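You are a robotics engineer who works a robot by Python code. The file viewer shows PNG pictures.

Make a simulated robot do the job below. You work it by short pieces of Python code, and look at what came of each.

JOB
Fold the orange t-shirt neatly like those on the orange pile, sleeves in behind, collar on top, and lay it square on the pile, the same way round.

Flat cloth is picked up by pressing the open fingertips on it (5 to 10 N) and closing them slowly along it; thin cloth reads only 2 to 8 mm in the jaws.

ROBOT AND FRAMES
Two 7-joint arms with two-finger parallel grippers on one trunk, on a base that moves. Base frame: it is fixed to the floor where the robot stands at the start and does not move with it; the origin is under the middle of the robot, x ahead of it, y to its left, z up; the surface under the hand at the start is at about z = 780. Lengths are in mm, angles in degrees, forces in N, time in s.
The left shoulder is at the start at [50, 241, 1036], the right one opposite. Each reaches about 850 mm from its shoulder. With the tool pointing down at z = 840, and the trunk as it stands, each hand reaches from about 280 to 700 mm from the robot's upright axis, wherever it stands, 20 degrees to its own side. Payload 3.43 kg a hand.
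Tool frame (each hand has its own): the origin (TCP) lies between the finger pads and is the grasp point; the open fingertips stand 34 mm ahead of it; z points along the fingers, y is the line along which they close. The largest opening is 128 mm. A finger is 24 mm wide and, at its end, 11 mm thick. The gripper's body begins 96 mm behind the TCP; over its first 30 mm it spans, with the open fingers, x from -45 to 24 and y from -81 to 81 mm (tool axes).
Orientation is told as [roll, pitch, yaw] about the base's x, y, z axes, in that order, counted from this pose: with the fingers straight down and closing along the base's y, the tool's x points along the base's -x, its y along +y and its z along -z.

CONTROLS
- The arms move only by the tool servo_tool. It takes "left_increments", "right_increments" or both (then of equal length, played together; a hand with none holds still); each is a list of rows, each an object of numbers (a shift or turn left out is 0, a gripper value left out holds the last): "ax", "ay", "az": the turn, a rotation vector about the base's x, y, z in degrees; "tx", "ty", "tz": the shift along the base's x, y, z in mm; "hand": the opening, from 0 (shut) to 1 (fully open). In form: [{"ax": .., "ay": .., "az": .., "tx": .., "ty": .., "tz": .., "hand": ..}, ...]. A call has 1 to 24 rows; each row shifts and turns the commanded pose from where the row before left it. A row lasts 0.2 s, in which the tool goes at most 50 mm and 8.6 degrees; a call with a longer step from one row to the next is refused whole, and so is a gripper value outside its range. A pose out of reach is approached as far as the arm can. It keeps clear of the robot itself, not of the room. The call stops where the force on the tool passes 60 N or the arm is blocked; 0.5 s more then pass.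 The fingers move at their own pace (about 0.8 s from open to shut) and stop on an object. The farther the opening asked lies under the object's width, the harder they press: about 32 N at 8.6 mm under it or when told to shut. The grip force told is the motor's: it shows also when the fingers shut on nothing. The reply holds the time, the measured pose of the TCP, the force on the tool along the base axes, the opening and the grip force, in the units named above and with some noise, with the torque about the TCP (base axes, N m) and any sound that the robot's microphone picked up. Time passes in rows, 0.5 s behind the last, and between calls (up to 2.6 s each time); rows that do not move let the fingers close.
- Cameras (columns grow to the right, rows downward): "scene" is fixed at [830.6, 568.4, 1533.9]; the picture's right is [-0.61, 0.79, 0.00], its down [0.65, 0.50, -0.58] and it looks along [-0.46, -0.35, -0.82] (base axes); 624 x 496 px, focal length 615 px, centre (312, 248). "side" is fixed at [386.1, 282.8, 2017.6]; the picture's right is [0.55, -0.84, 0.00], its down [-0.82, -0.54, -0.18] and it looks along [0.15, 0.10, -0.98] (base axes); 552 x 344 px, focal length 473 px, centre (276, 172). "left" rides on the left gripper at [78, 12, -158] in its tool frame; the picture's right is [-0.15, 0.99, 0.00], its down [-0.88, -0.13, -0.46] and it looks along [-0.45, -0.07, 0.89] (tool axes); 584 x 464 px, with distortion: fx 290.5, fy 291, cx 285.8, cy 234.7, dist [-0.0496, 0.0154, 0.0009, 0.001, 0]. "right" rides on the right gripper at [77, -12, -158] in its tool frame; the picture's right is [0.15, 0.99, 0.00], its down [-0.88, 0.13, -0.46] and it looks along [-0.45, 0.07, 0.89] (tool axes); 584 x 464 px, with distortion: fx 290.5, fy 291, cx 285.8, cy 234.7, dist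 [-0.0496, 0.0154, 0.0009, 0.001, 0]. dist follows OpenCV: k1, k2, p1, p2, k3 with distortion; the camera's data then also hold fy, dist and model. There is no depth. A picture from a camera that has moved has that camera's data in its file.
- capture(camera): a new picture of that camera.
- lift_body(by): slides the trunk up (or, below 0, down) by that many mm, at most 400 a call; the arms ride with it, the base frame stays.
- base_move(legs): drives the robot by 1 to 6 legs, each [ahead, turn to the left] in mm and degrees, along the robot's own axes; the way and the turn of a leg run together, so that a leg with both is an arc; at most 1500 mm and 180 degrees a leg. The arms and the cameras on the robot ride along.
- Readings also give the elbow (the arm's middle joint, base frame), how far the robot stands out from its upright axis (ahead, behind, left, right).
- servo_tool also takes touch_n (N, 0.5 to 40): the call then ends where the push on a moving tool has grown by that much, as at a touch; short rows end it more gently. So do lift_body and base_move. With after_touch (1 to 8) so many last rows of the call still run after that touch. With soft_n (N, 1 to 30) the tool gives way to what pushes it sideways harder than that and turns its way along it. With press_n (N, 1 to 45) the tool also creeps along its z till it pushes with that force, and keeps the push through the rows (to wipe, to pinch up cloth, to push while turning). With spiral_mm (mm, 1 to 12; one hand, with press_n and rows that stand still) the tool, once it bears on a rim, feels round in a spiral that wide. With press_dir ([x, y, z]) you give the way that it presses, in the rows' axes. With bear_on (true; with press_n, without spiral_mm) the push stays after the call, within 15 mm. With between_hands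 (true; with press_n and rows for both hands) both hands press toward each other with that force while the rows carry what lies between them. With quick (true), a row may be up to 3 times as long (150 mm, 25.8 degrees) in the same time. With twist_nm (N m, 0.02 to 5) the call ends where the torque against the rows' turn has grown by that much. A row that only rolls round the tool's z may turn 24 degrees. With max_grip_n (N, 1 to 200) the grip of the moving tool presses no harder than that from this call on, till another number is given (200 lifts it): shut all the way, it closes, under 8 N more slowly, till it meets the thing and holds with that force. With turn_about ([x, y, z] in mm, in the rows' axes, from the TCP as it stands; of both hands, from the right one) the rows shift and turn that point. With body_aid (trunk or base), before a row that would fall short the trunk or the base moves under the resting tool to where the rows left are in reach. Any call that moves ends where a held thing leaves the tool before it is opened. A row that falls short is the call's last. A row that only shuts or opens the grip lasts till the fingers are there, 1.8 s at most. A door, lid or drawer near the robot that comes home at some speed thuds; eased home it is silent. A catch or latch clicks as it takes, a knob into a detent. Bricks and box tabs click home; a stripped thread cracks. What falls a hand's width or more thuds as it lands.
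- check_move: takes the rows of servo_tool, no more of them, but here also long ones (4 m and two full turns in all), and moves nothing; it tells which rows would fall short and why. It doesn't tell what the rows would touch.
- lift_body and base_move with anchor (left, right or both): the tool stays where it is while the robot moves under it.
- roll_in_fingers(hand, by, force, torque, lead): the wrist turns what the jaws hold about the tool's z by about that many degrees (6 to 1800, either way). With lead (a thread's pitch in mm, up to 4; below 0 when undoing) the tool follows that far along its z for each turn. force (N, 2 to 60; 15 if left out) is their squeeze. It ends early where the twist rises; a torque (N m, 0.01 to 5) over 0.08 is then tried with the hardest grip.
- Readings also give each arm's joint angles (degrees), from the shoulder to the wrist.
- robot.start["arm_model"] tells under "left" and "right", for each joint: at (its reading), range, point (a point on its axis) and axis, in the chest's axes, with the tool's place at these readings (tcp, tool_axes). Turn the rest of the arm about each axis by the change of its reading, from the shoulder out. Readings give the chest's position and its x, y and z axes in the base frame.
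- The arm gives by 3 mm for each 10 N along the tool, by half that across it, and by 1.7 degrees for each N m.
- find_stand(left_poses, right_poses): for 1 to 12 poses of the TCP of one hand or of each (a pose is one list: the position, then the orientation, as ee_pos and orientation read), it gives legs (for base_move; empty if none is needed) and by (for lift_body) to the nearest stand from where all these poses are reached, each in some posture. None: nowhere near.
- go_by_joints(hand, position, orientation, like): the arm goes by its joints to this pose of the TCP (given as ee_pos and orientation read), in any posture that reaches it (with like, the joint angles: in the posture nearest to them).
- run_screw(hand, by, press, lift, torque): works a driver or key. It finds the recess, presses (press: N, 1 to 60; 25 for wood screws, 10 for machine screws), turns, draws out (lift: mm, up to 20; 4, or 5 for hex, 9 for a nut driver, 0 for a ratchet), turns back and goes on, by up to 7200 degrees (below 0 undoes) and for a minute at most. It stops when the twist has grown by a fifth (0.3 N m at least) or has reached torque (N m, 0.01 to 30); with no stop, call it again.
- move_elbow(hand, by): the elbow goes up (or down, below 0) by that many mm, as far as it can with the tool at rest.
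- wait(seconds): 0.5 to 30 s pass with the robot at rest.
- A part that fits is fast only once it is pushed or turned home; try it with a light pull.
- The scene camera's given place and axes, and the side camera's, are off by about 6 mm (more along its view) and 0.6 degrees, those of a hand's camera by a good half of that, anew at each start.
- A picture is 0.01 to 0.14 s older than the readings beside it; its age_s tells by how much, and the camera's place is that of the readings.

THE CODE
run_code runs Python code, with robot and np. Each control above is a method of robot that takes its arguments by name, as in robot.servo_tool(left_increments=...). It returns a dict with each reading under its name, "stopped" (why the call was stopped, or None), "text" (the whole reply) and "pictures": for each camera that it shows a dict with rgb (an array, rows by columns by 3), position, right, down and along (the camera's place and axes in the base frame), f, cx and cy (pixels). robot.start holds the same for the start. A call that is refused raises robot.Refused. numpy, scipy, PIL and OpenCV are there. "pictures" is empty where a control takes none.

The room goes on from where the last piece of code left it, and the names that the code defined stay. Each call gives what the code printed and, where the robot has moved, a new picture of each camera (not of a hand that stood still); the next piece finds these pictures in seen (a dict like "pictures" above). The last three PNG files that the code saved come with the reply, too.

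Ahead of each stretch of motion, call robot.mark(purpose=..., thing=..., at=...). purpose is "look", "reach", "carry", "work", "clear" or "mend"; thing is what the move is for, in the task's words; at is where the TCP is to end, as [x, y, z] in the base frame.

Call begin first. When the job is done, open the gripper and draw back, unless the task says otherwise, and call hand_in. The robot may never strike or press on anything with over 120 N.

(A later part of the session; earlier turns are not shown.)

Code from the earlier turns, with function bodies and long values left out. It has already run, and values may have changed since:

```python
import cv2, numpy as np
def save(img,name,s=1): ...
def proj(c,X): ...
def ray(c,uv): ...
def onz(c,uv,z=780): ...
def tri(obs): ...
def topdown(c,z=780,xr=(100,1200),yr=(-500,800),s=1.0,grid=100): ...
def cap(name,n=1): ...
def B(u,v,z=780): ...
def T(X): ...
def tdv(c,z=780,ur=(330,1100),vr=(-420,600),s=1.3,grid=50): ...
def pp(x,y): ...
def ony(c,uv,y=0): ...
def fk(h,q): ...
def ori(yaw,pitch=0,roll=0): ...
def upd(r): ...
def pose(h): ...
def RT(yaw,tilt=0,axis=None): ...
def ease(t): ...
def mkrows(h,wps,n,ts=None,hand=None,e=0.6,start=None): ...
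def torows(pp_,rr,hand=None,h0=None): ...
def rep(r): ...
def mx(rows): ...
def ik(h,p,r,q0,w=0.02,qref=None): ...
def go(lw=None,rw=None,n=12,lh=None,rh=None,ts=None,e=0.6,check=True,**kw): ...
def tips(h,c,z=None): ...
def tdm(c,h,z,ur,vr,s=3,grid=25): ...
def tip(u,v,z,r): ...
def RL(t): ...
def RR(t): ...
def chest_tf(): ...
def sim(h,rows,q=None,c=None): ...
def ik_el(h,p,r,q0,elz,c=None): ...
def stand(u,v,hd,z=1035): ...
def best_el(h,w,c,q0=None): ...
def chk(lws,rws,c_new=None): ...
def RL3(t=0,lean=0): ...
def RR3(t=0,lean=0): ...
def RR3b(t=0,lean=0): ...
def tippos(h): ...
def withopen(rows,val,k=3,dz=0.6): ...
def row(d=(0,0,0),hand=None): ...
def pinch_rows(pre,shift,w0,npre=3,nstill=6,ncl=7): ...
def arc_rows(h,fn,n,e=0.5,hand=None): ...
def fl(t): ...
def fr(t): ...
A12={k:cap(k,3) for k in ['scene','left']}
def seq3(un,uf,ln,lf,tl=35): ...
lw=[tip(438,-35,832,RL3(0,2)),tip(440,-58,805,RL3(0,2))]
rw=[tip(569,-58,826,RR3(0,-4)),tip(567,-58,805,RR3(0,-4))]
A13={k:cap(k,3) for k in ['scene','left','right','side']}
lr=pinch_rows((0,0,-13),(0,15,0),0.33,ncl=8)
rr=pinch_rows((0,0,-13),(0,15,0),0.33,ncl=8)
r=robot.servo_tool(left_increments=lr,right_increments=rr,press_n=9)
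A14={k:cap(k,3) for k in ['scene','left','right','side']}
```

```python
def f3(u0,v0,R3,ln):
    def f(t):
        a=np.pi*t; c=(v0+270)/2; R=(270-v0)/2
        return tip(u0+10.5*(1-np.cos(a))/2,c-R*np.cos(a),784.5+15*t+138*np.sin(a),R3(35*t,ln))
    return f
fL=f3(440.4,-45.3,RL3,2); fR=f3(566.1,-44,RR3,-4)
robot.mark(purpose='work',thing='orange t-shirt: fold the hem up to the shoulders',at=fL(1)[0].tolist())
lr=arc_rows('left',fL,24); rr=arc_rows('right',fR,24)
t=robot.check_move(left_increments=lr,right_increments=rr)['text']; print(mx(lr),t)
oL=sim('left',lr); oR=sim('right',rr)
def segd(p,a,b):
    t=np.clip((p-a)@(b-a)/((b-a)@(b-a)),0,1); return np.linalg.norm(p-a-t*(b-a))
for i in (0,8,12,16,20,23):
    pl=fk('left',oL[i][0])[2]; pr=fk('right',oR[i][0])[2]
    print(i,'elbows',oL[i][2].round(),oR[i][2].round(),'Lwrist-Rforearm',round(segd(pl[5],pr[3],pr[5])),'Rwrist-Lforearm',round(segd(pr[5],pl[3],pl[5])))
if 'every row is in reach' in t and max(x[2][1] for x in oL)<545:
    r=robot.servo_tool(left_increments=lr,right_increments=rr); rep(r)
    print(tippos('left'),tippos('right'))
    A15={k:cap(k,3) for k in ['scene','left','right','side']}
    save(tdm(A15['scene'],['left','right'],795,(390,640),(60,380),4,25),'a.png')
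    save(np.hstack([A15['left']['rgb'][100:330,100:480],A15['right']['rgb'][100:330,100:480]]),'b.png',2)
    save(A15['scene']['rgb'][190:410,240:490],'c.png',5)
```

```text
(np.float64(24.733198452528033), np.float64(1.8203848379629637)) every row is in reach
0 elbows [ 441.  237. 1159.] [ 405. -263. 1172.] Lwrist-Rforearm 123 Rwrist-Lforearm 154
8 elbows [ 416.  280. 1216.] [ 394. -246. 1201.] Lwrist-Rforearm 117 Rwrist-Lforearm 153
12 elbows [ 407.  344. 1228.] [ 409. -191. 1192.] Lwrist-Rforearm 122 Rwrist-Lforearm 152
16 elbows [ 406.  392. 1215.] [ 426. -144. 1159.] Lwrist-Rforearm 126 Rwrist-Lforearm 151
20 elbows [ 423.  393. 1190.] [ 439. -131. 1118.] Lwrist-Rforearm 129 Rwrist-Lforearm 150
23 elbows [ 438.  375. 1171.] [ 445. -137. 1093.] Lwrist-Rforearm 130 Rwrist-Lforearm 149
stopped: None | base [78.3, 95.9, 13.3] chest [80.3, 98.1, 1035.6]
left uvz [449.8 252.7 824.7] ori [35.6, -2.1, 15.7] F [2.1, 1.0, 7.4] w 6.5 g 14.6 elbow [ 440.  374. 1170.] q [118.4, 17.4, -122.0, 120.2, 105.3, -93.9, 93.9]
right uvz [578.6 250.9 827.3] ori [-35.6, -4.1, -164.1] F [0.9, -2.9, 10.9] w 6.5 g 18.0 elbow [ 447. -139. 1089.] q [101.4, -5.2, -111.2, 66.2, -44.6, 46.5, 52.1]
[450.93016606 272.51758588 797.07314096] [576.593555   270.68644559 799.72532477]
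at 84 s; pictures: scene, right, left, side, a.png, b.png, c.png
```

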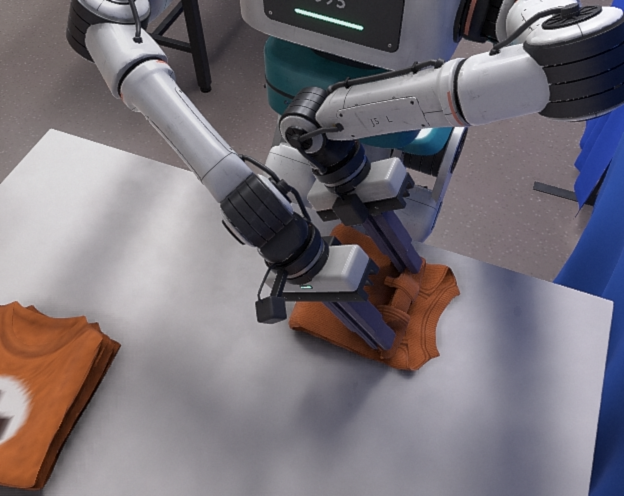

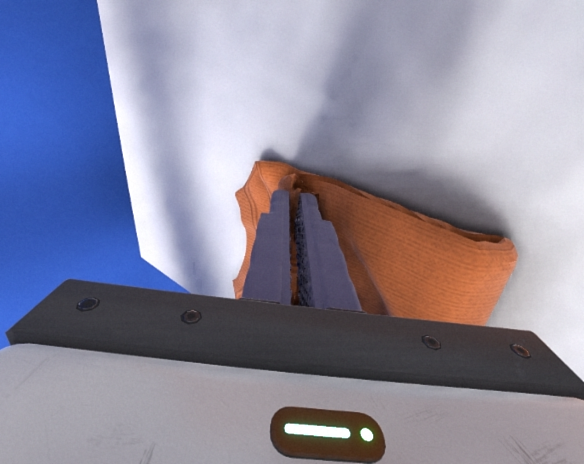

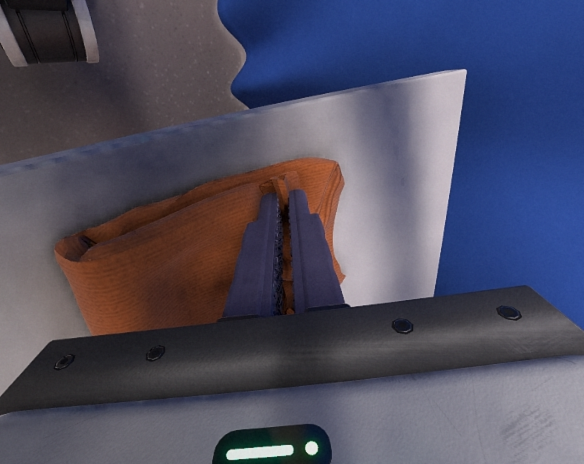

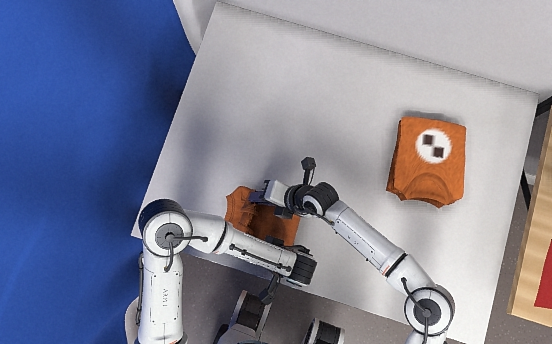

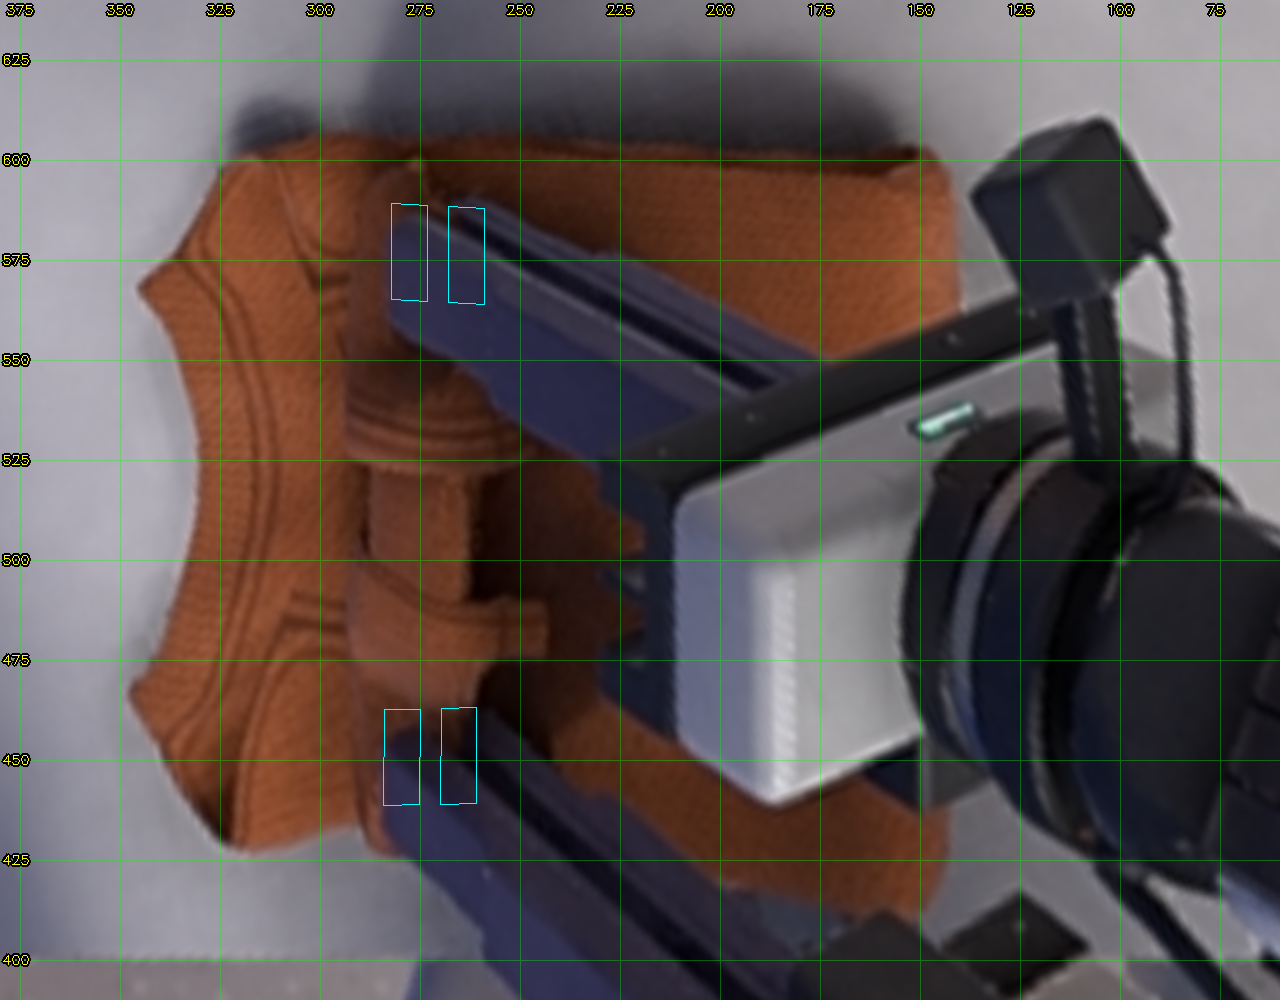

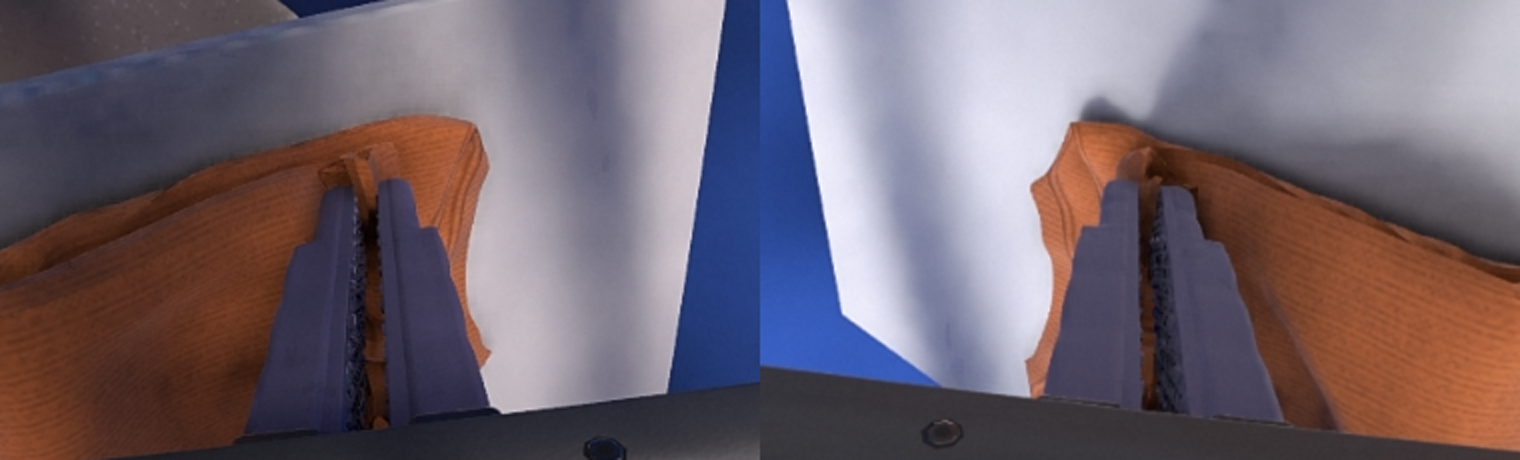

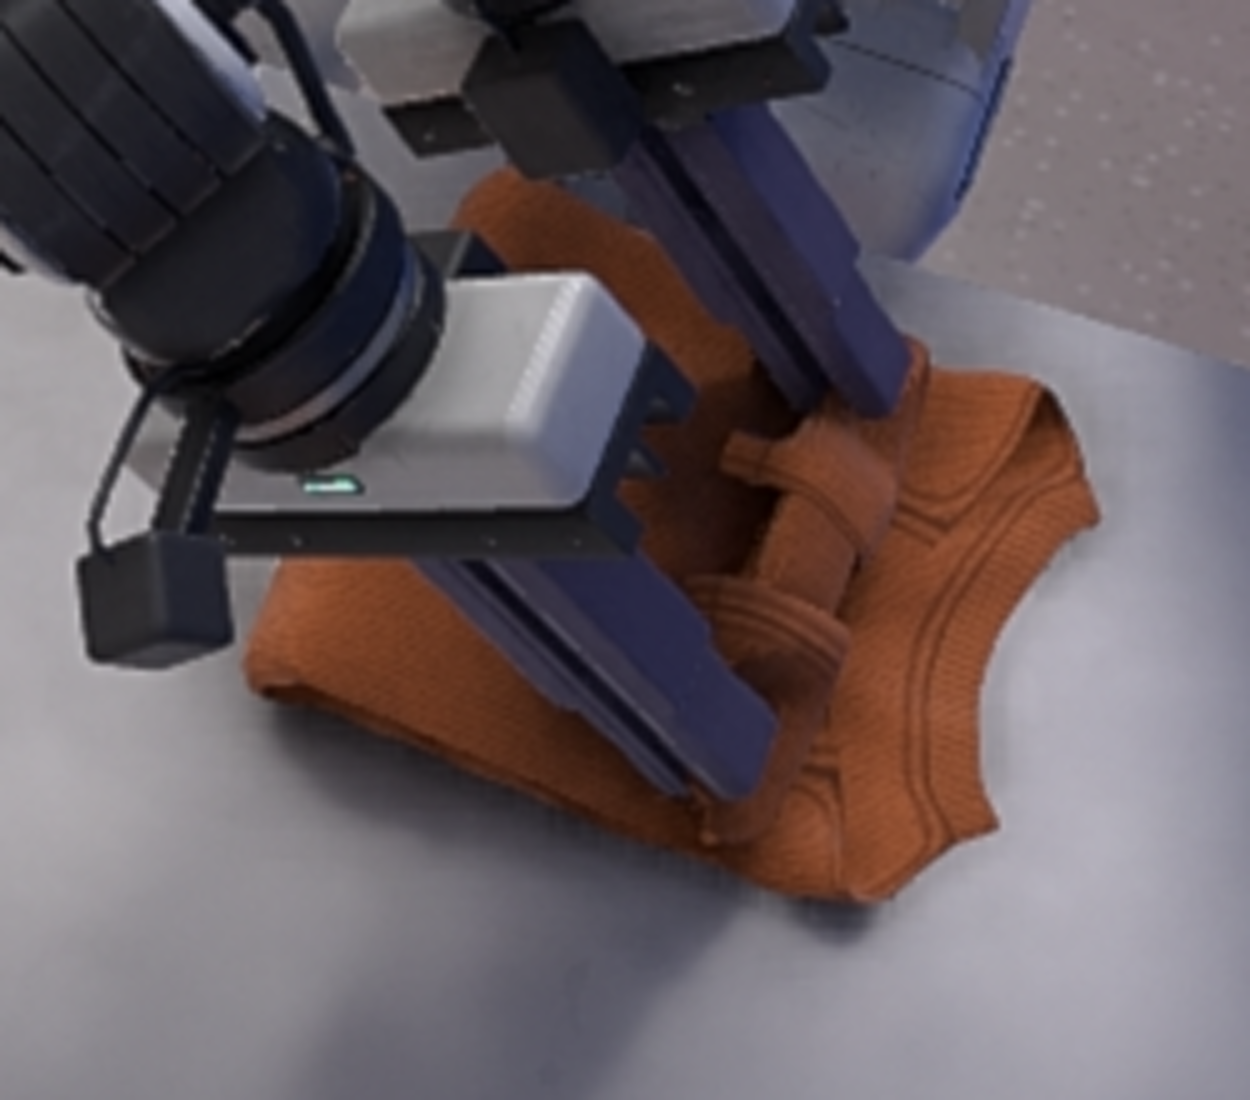

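```python
save(np.hstack([A15['left']['rgb'][190:340,30:180],A15['right']['rgb'][190:340,400:550]]),'a.png',5)
save(np.hstack([tdv(A15['left'],800,(390,640),(90,370),2.5,10),tdv(A15['right'],800,(390,640),(90,370),2.5,10)]),'b.png')
save(tdv(A15['side'],800,(390,640),(90,370),3,10),'c.png')
for nm,o in {'far fold corner':[(A15['right'],(514,243)),(A15['scene'],(290,324))],
 'near fold corner':[(A15['left'],(56,250)),(A15['scene'],(334,229))],
 'far shoulder':[(A15['right'],(256.5,161)),(A15['scene'],(413,370))],
 'near shoulder':[(A15['left'],(336,162)),(A15['scene'],(446.5,266))],
 'far collar tip':[(A15['right'],(235,194)),(A15['scene'],(439.5,355))],
 'near collar tip':[(A15['left'],(344.5,179)),(A15['scene'],(460,293.5))]}.items():
    X,e=tri(o); print(nm,T(X).round(0),e)
```

```text
far fold corner [614. 150. 824.] [array([-11.5,   1.7]), array([-2.8,  0.7])]
near fold corner [424. 143. 794.] [array([ 4.6, -2.2]), array([-1.3, -0.5])]
far shoulder [594. 320. 777.] [array([-0.7,  1.6]), array([-0.4,  1. ])]
near shoulder [430. 320. 799.] [array([-1.3,  1.2]), array([ 0.8, -0.4])]
far collar tip [556. 347. 773.] [array([ 0., -0.]), array([0., 0.])]
near collar tip [455. 350. 779.] [array([-0.5,  0.4]), array([ 0.4, -0.2])]
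at 84 s; pictures: a.png, b.png, c.png
```

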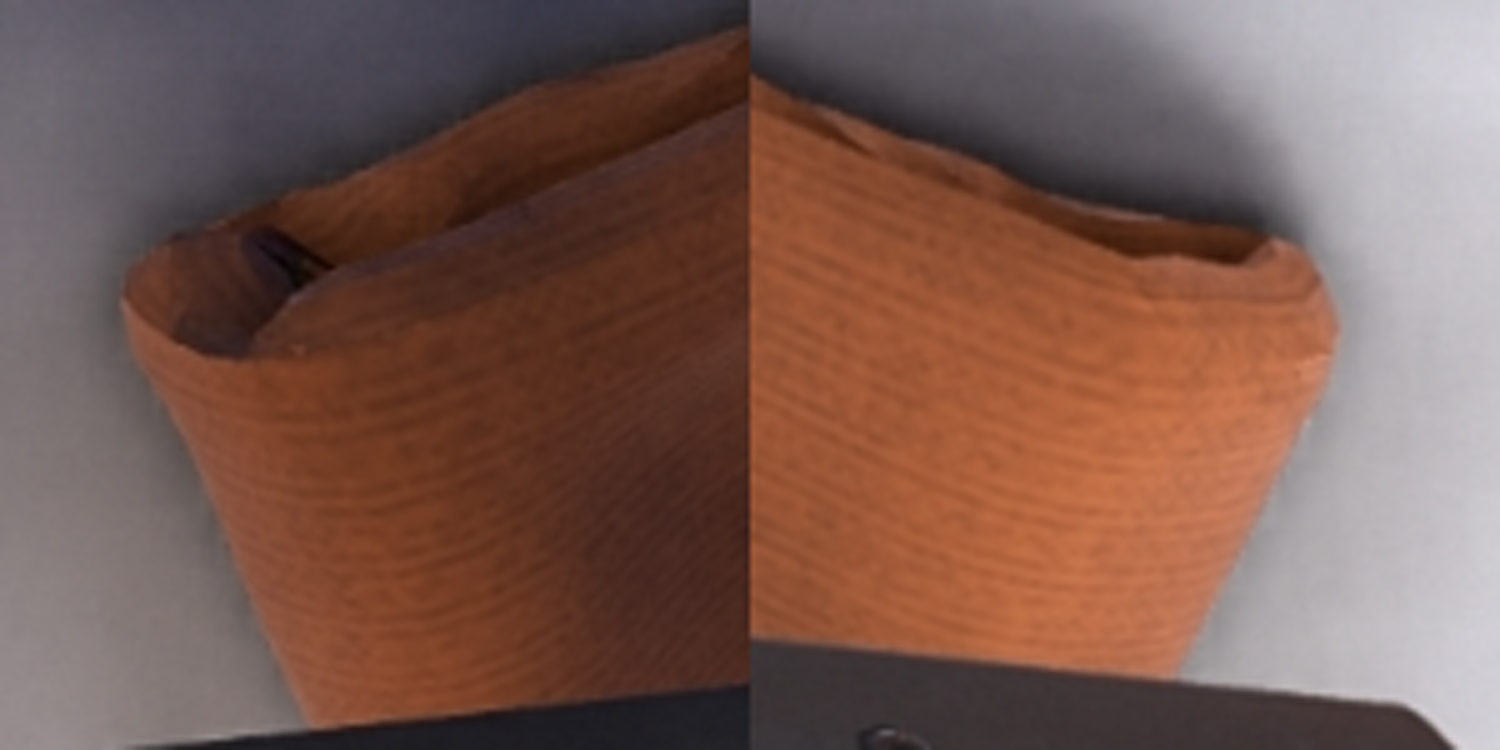

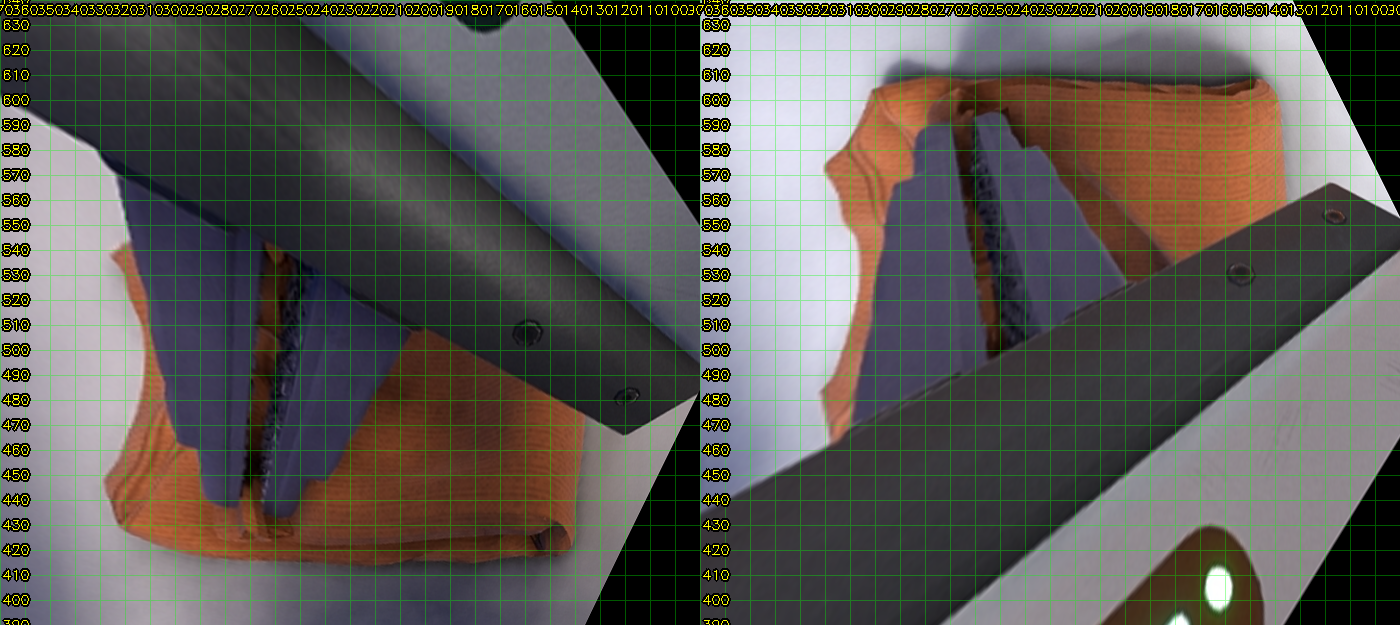

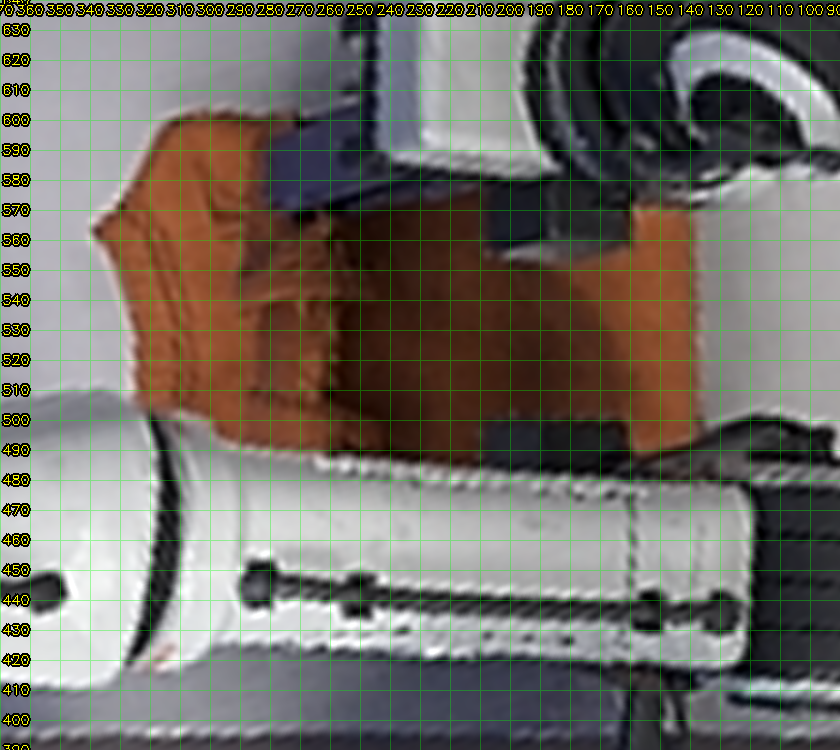

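```python
for tl in (0,8,15):
    lw=[tip(449,245,870,RL3(25,2)),tip(447,190,925,RL3(12,2)),tip(449,230,872,RL3(tl,2)),tip(451,250,806,RL3(tl,2))]
    rw=[tip(574.7,245,870,RR3(25,-3)),tip(572.7,190,925,RR3(12,-2)),tip(574.7,230,872,RR3(tl,-2)),tip(576.7,250,806,RR3(tl,-2))]
    print(tl,chk(lw,rw))
for hd in (-2.6,10,17):
    lw=[tip(451,250,840,RL3(10,2)),tip(451,287,820,RL3(0,2)),tip(451,287,789,RL3(0,2)),tip(451,268,789,RL3(0,2))]
    rw=[tip(578,250,840,RR3(10,-2)),tip(578,287,820,RR3(0,-2)),tip(578,287,789,RR3(0,-2)),tip(578,268,789,RR3(0,-2))]
    print(hd,chk(lw,rw,stand(102,71,hd)))
```

```text
0 right hand would fall short: row 3, 4 (row 3: the arm would meet the robot's body; short by 56.0 mm and 10.0 degrees; no clear posture reaches the last pose from here; it does with the tool turned by [29.0, 8.0, -1.0] degrees about the base axes; with body_aid the robot looks for a place from which the rows are in reach)
8 right hand would fall short: row 3, 4 (row 3: the arm would meet the robot's body; short by 23.0 mm and 1.0 degrees; no clear posture reaches the last pose from here; it does with the tool turned by [14.0, 4.0, -1.0] degrees about the base axes; with body_aid the robot looks for a place from which the rows are in reach)
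15 every row is in reach
-2.6 right hand would fall short: row 1, 2, 3, 4 (row 1: the arm would meet the robot's body; short by 11.0 mm and 6.0 degrees; no clear posture reaches the last pose from here; it does with the tool turned by [29.0, 8.0, -1.0] degrees about the base axes; with body_aid the robot looks for a place from which the rows are in reach)
10 right hand would fall short: row 2, 3 (row 2: the arm would meet the robot's body; short by 19.0 mm and 4.0 degrees; another posture of the arm reaches the last pose; with body_aid the robot looks for a place from which the rows are in reach)
17 every row is in reach
at 84 s; pictures: scene, side
```

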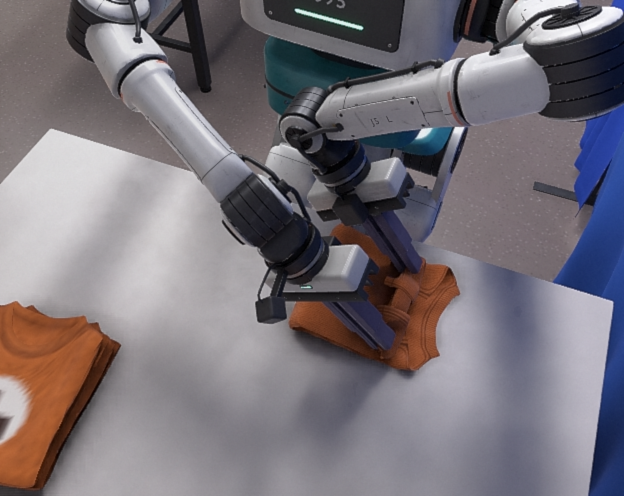

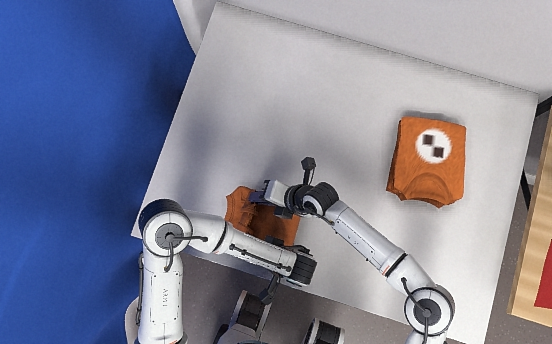

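```python
robot.mark(purpose='mend',thing='orange t-shirt: hem laid too far, lay it at the shoulder line',at=tip(451,256,805,RL3(-10,2))[0].tolist())
lw=[tip(449,245,870,RL3(25,2)),tip(447,190,925,RL3(12,2))]
rw=[tip(574.7,245,870,RR3(25,-3)),tip(572.7,190,925,RR3(12,-3))]
lw2=[tip(449,234,872,RL3(0,2)),tip(451,256,805,RL3(-10,2)),tip(451,310,812,RL3(8,2))]
rw2=[tip(574.7,234,872,RR3(0,-2)),tip(576.7,256,805,RR3(-10,-2)),tip(576.7,310,812,RR3(8,-2))]
t=chk(lw+lw2,rw+rw2,stand(102,71,21.4)); print(t)
r=go(lw,rw,n=9,ts=[0.5,1],e=0.5)
if r and r['stopped'] is None:
    r=robot.base_move(legs=[[0,24]],anchor='both'); rep(r)
    print(tippos('left'),tippos('right'))
    A16={k:cap(k,2) for k in ['scene','left','right','side']}
    save(tdm(A16['scene'],['left','right'],790,(390,640),(60,380),4,25),'a.png')
```

```text
every row is in reach
[array([20.6,  3.5]), array([20. ,  3.5])]
stopped: None | base [78.3, 95.9, 13.3] chest [81.0, 98.6, 1034.8]
left uvz [446.4 182.9 957.1] ori [11.8, -1.6, 16.0] F [0.5, 0.9, -1.6] w 6.5 g 15.2 elbow [ 391.  430. 1215.] q [130.5, 28.3, -102.8, 115.5, 122.4, -94.3, 83.9]
right uvz [573.7 183.2 953.8] ori [-11.8, -3.3, -164.0] F [1.5, 0.7, -1.0] w 6.1 g 17.6 elbow [ 409. -107. 1181.] q [120.3, -10.7, -110.1, 54.9, -41.8, 80.3, 56.0]
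stopped: None | base [75.7, 96.9, 37.0] chest [81.4, 98.7, 1035.1]
left uvz [446.9 183.4 956.5] ori [11.7, -1.6, 15.9] F [-0.5, -0.2, 0.1] w 6.5 g 14.8 elbow [ 305.  403. 1212.] q [125.2, 2.8, -97.2, 94.6, 118.8, -93.2, 66.6]
right uvz [575.2 183.  953.6] ori [-11.8, -3.3, -164.1] F [-0.4, 2.1, 0.0] w 6.1 g 16.9 elbow [ 487. -146. 1222.] q [131.6, 21.8, -122.0, 88.2, -44.0, 70.0, 71.5]
[447.86562684 190.26815192 923.2194051 ] [573.32903153 189.9608837  920.3736956 ]
at 91 s; pictures: scene, right, left, side, a.png
```

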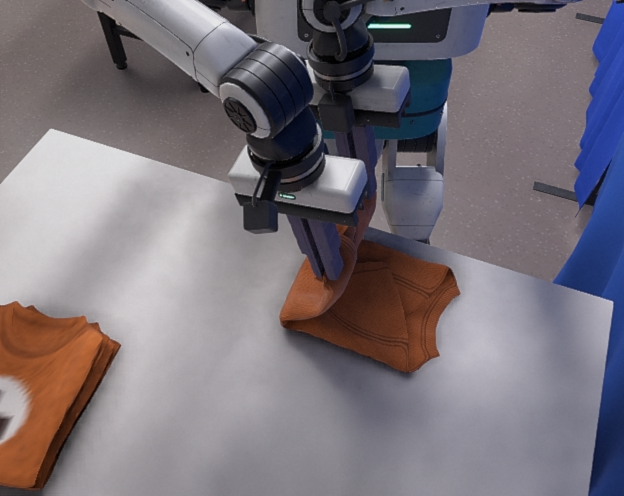

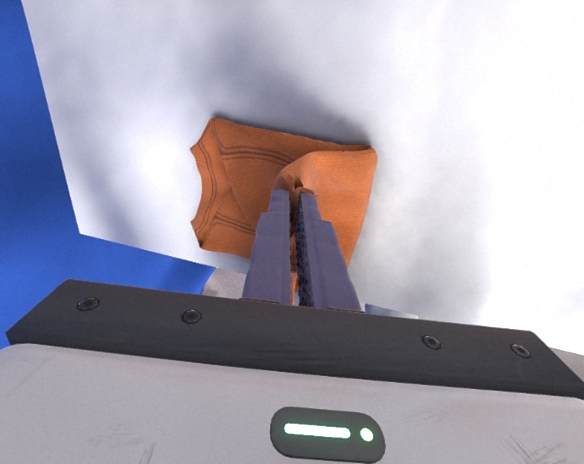

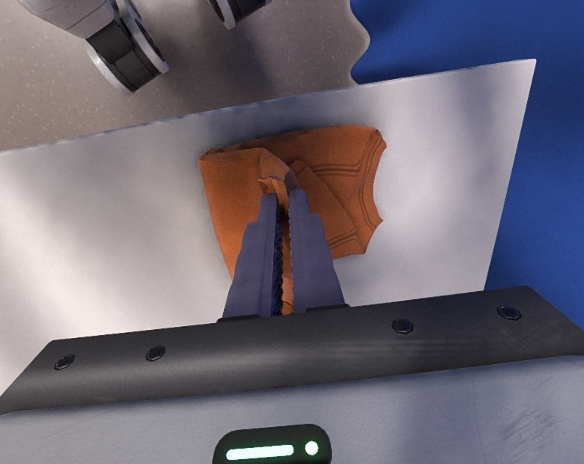

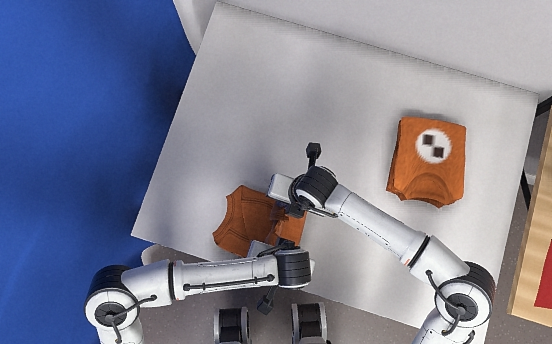

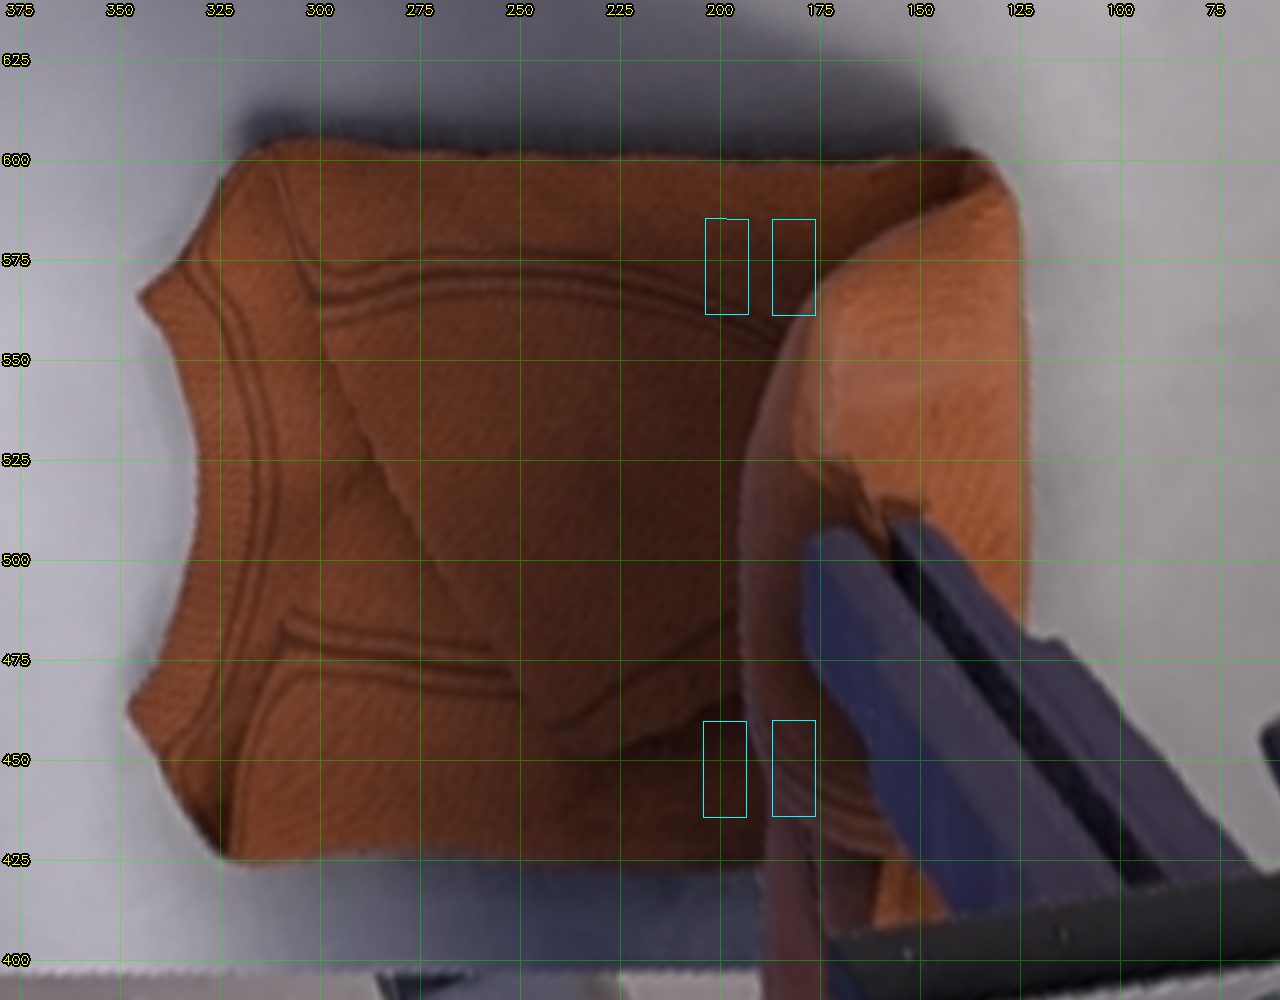

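```python
lw2=[tip(449.5,231,872,RL3(-3,2)),tip(451,253,805,RL3(-10,2))]
rw2=[tip(575,231,872,RR3(-3,-2)),tip(576.5,253,805,RR3(-10,-2))]
r=go(lw2,rw2,n=10,ts=[0.5,1],e=0.6)
print(tippos('left'),tippos('right'))
A17={k:cap(k,3) for k in ['scene','left','right','side']}
save(tdm(A17['scene'],['left','right'],795,(390,640),(60,380),4,25),'a.png')
save(np.hstack([tdv(A17['left'],800,(390,640),(90,370),2.5,25),tdv(A17['right'],800,(390,640),(90,370),2.5,25)]),'b.png')
save(A17['scene']['rgb'][190:410,240:490],'c.png',5)
```

```text
[array([17.7,  3.8]), array([17.4,  3.8])]
stopped: None | base [75.7, 96.9, 37.0] chest [81.4, 98.6, 1035.2]
left uvz [449.1 259.  838.9] ori [-9.9, -2.2, 16.0] F [-0.2, 0.0, 0.8] w 6.1 g 14.5 elbow [ 265.  540. 1115.] q [107.5, 29.9, -103.1, 111.3, 106.4, -71.3, 56.6]
right uvz [577.5 258.9 839. ] ori [9.8, -2.1, -164.1] F [0.0, 1.0, 0.9] w 5.3 g 32.1 elbow [ 484.   24. 1140.] q [112.2, -8.2, -125.0, 56.3, -50.1, 84.3, 72.6]
[450.42478895 253.12132689 805.43097058] [576.29215233 253.10069682 805.51863286]
at 97 s; pictures: scene, right, left, side, a.png, b.png, c.png
```

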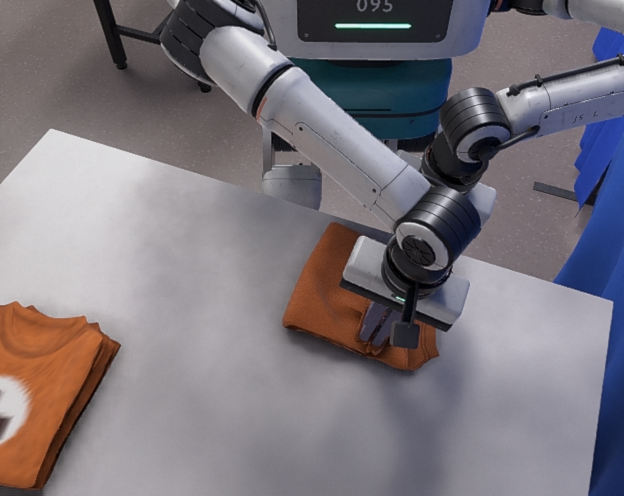

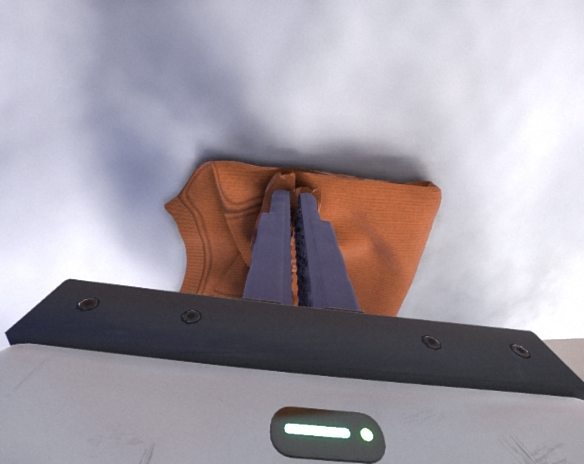

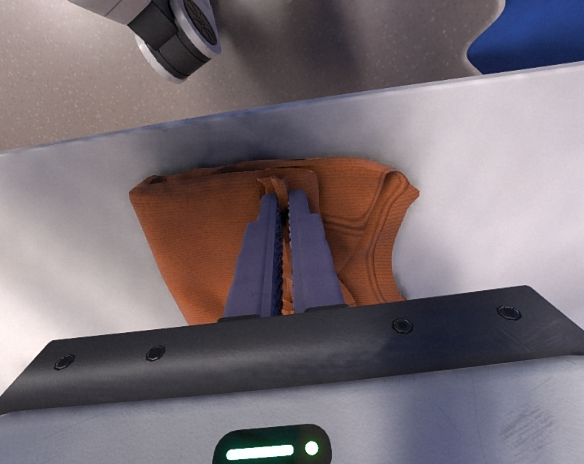

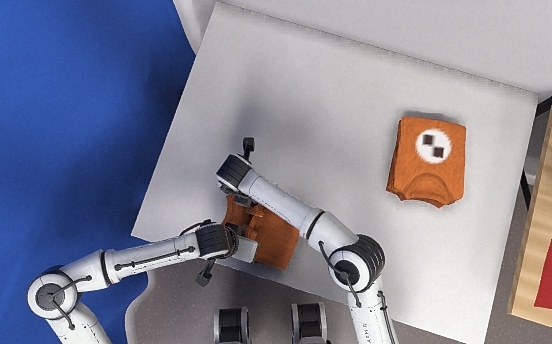

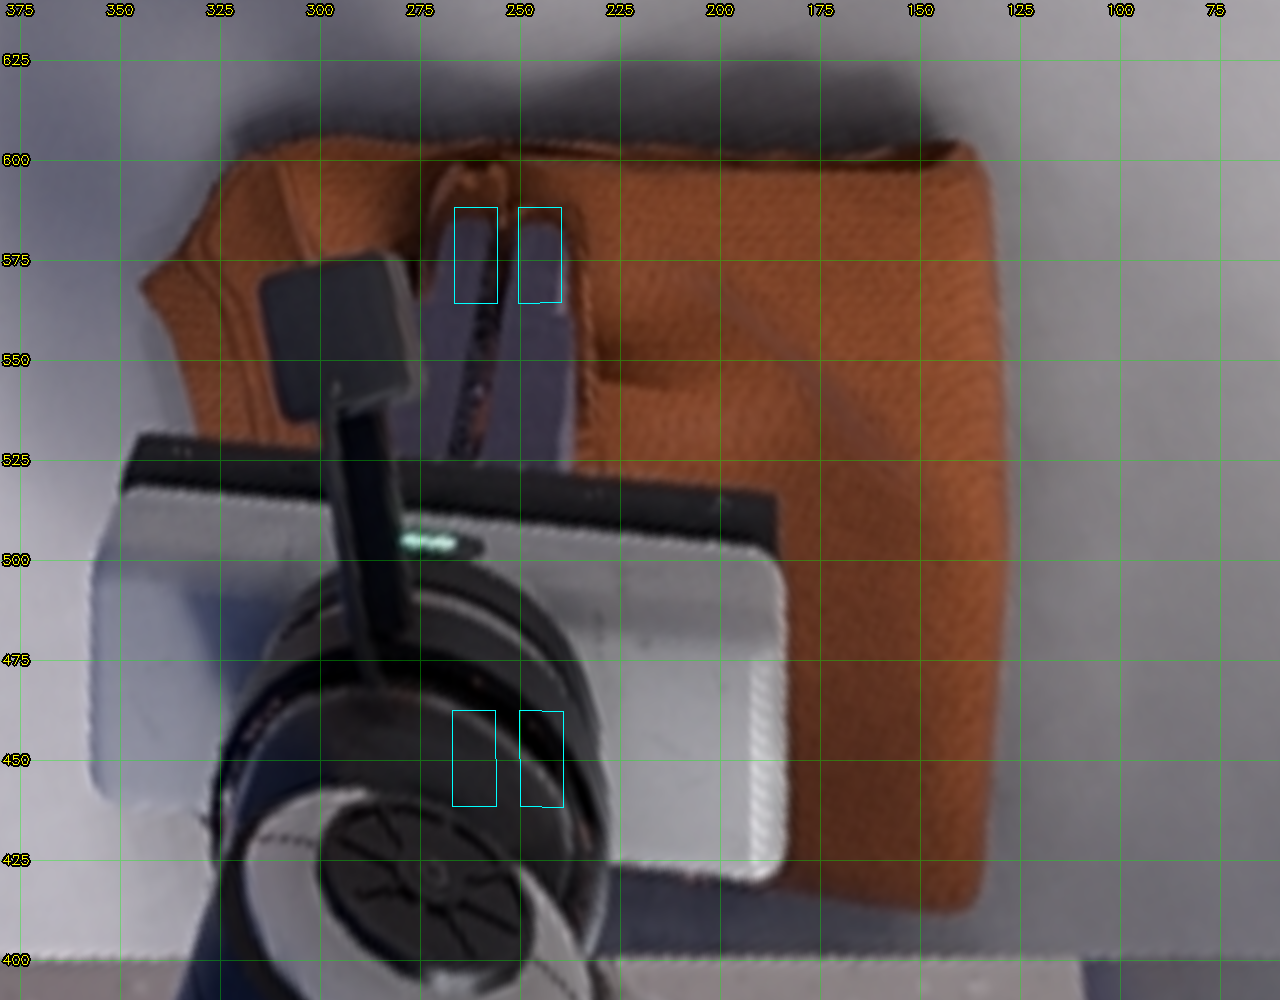

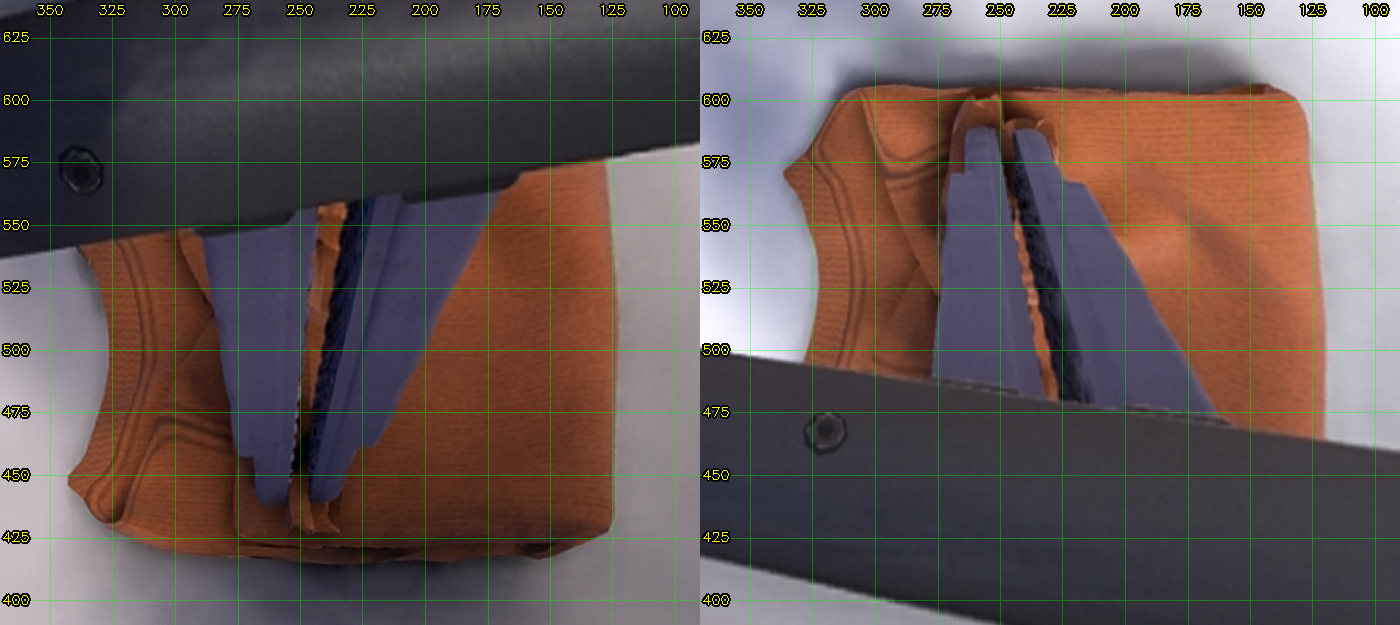

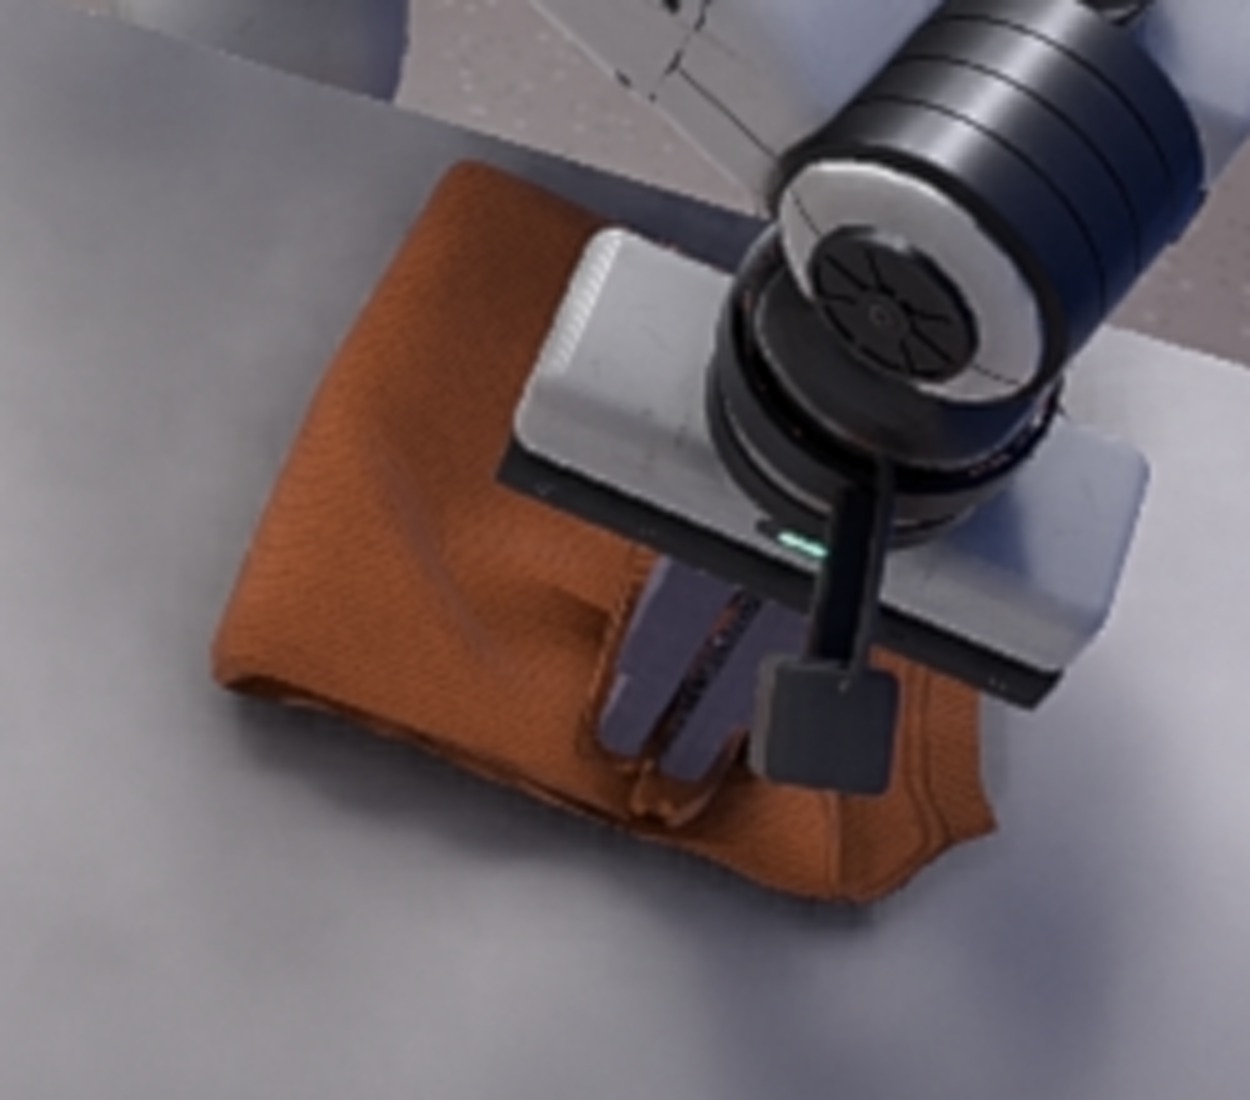

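```python
robot.mark(purpose='work',thing='orange t-shirt: let go and stroke the hem flat',at=tip(451,310,830,RL3(4,2))[0].tolist())
def path(u,R3,ln): return [tip(u,252,808,R3(-9,ln)),tip(u,253,808,R3(-8,ln)),tip(u,290,805,R3(1,ln)),tip(u,328,804,R3(9,ln)),tip(u,332,816,R3(9,ln)),tip(u,318,832,R3(4,ln))]
r=go(path(451,RL3,2),path(576.5,RR3,-2),n=20,lh=0.36,rh=0.36,ts=[0.1,0.22,0.48,0.74,0.86,1],e=0.0)
print(tippos('left'),tippos('right'))
A18={k:cap(k,3) for k in ['scene','left','right','side']}
save(tdm(A18['side'],['left','right'],795,(390,640),(60,380),3,25),'a.png')
save(np.hstack([tdm(A18['left'],'left',797,(390,640),(90,370),2.5,25),tdm(A18['right'],'right',797,(390,640),(90,370),2.5,25)]),'b.png')
save(A18['scene']['rgb'][190:410,240:490],'c.png',5)
```

```text
[array([8.6, 1.8]), array([8.6, 1.8])]
stopped: None | base [75.7, 96.9, 37.0] chest [81.3, 98.7, 1035.5]
left uvz [450.3 315.9 865.7] ori [3.8, -1.8, 15.5] F [-0.3, 0.8, -1.1] w 46.4 g 0.0 elbow [ 258.  533. 1146.] q [114.3, 29.0, -105.6, 109.8, 105.3, -82.2, 55.4]
right uvz [576.6 315.5 865.3] ori [-3.8, -1.6, -164.1] F [-0.5, 0.2, -0.4] w 46.4 g 0.1 elbow [ 486.   19. 1145.] q [112.9, -6.8, -119.3, 55.7, -49.9, 75.9, 73.3]
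[451.36006483 318.17483651 831.79149014] [575.64864193 317.76044257 831.38797702]
at 102 s; pictures: scene, right, left, side, a.png, b.png, c.png
```

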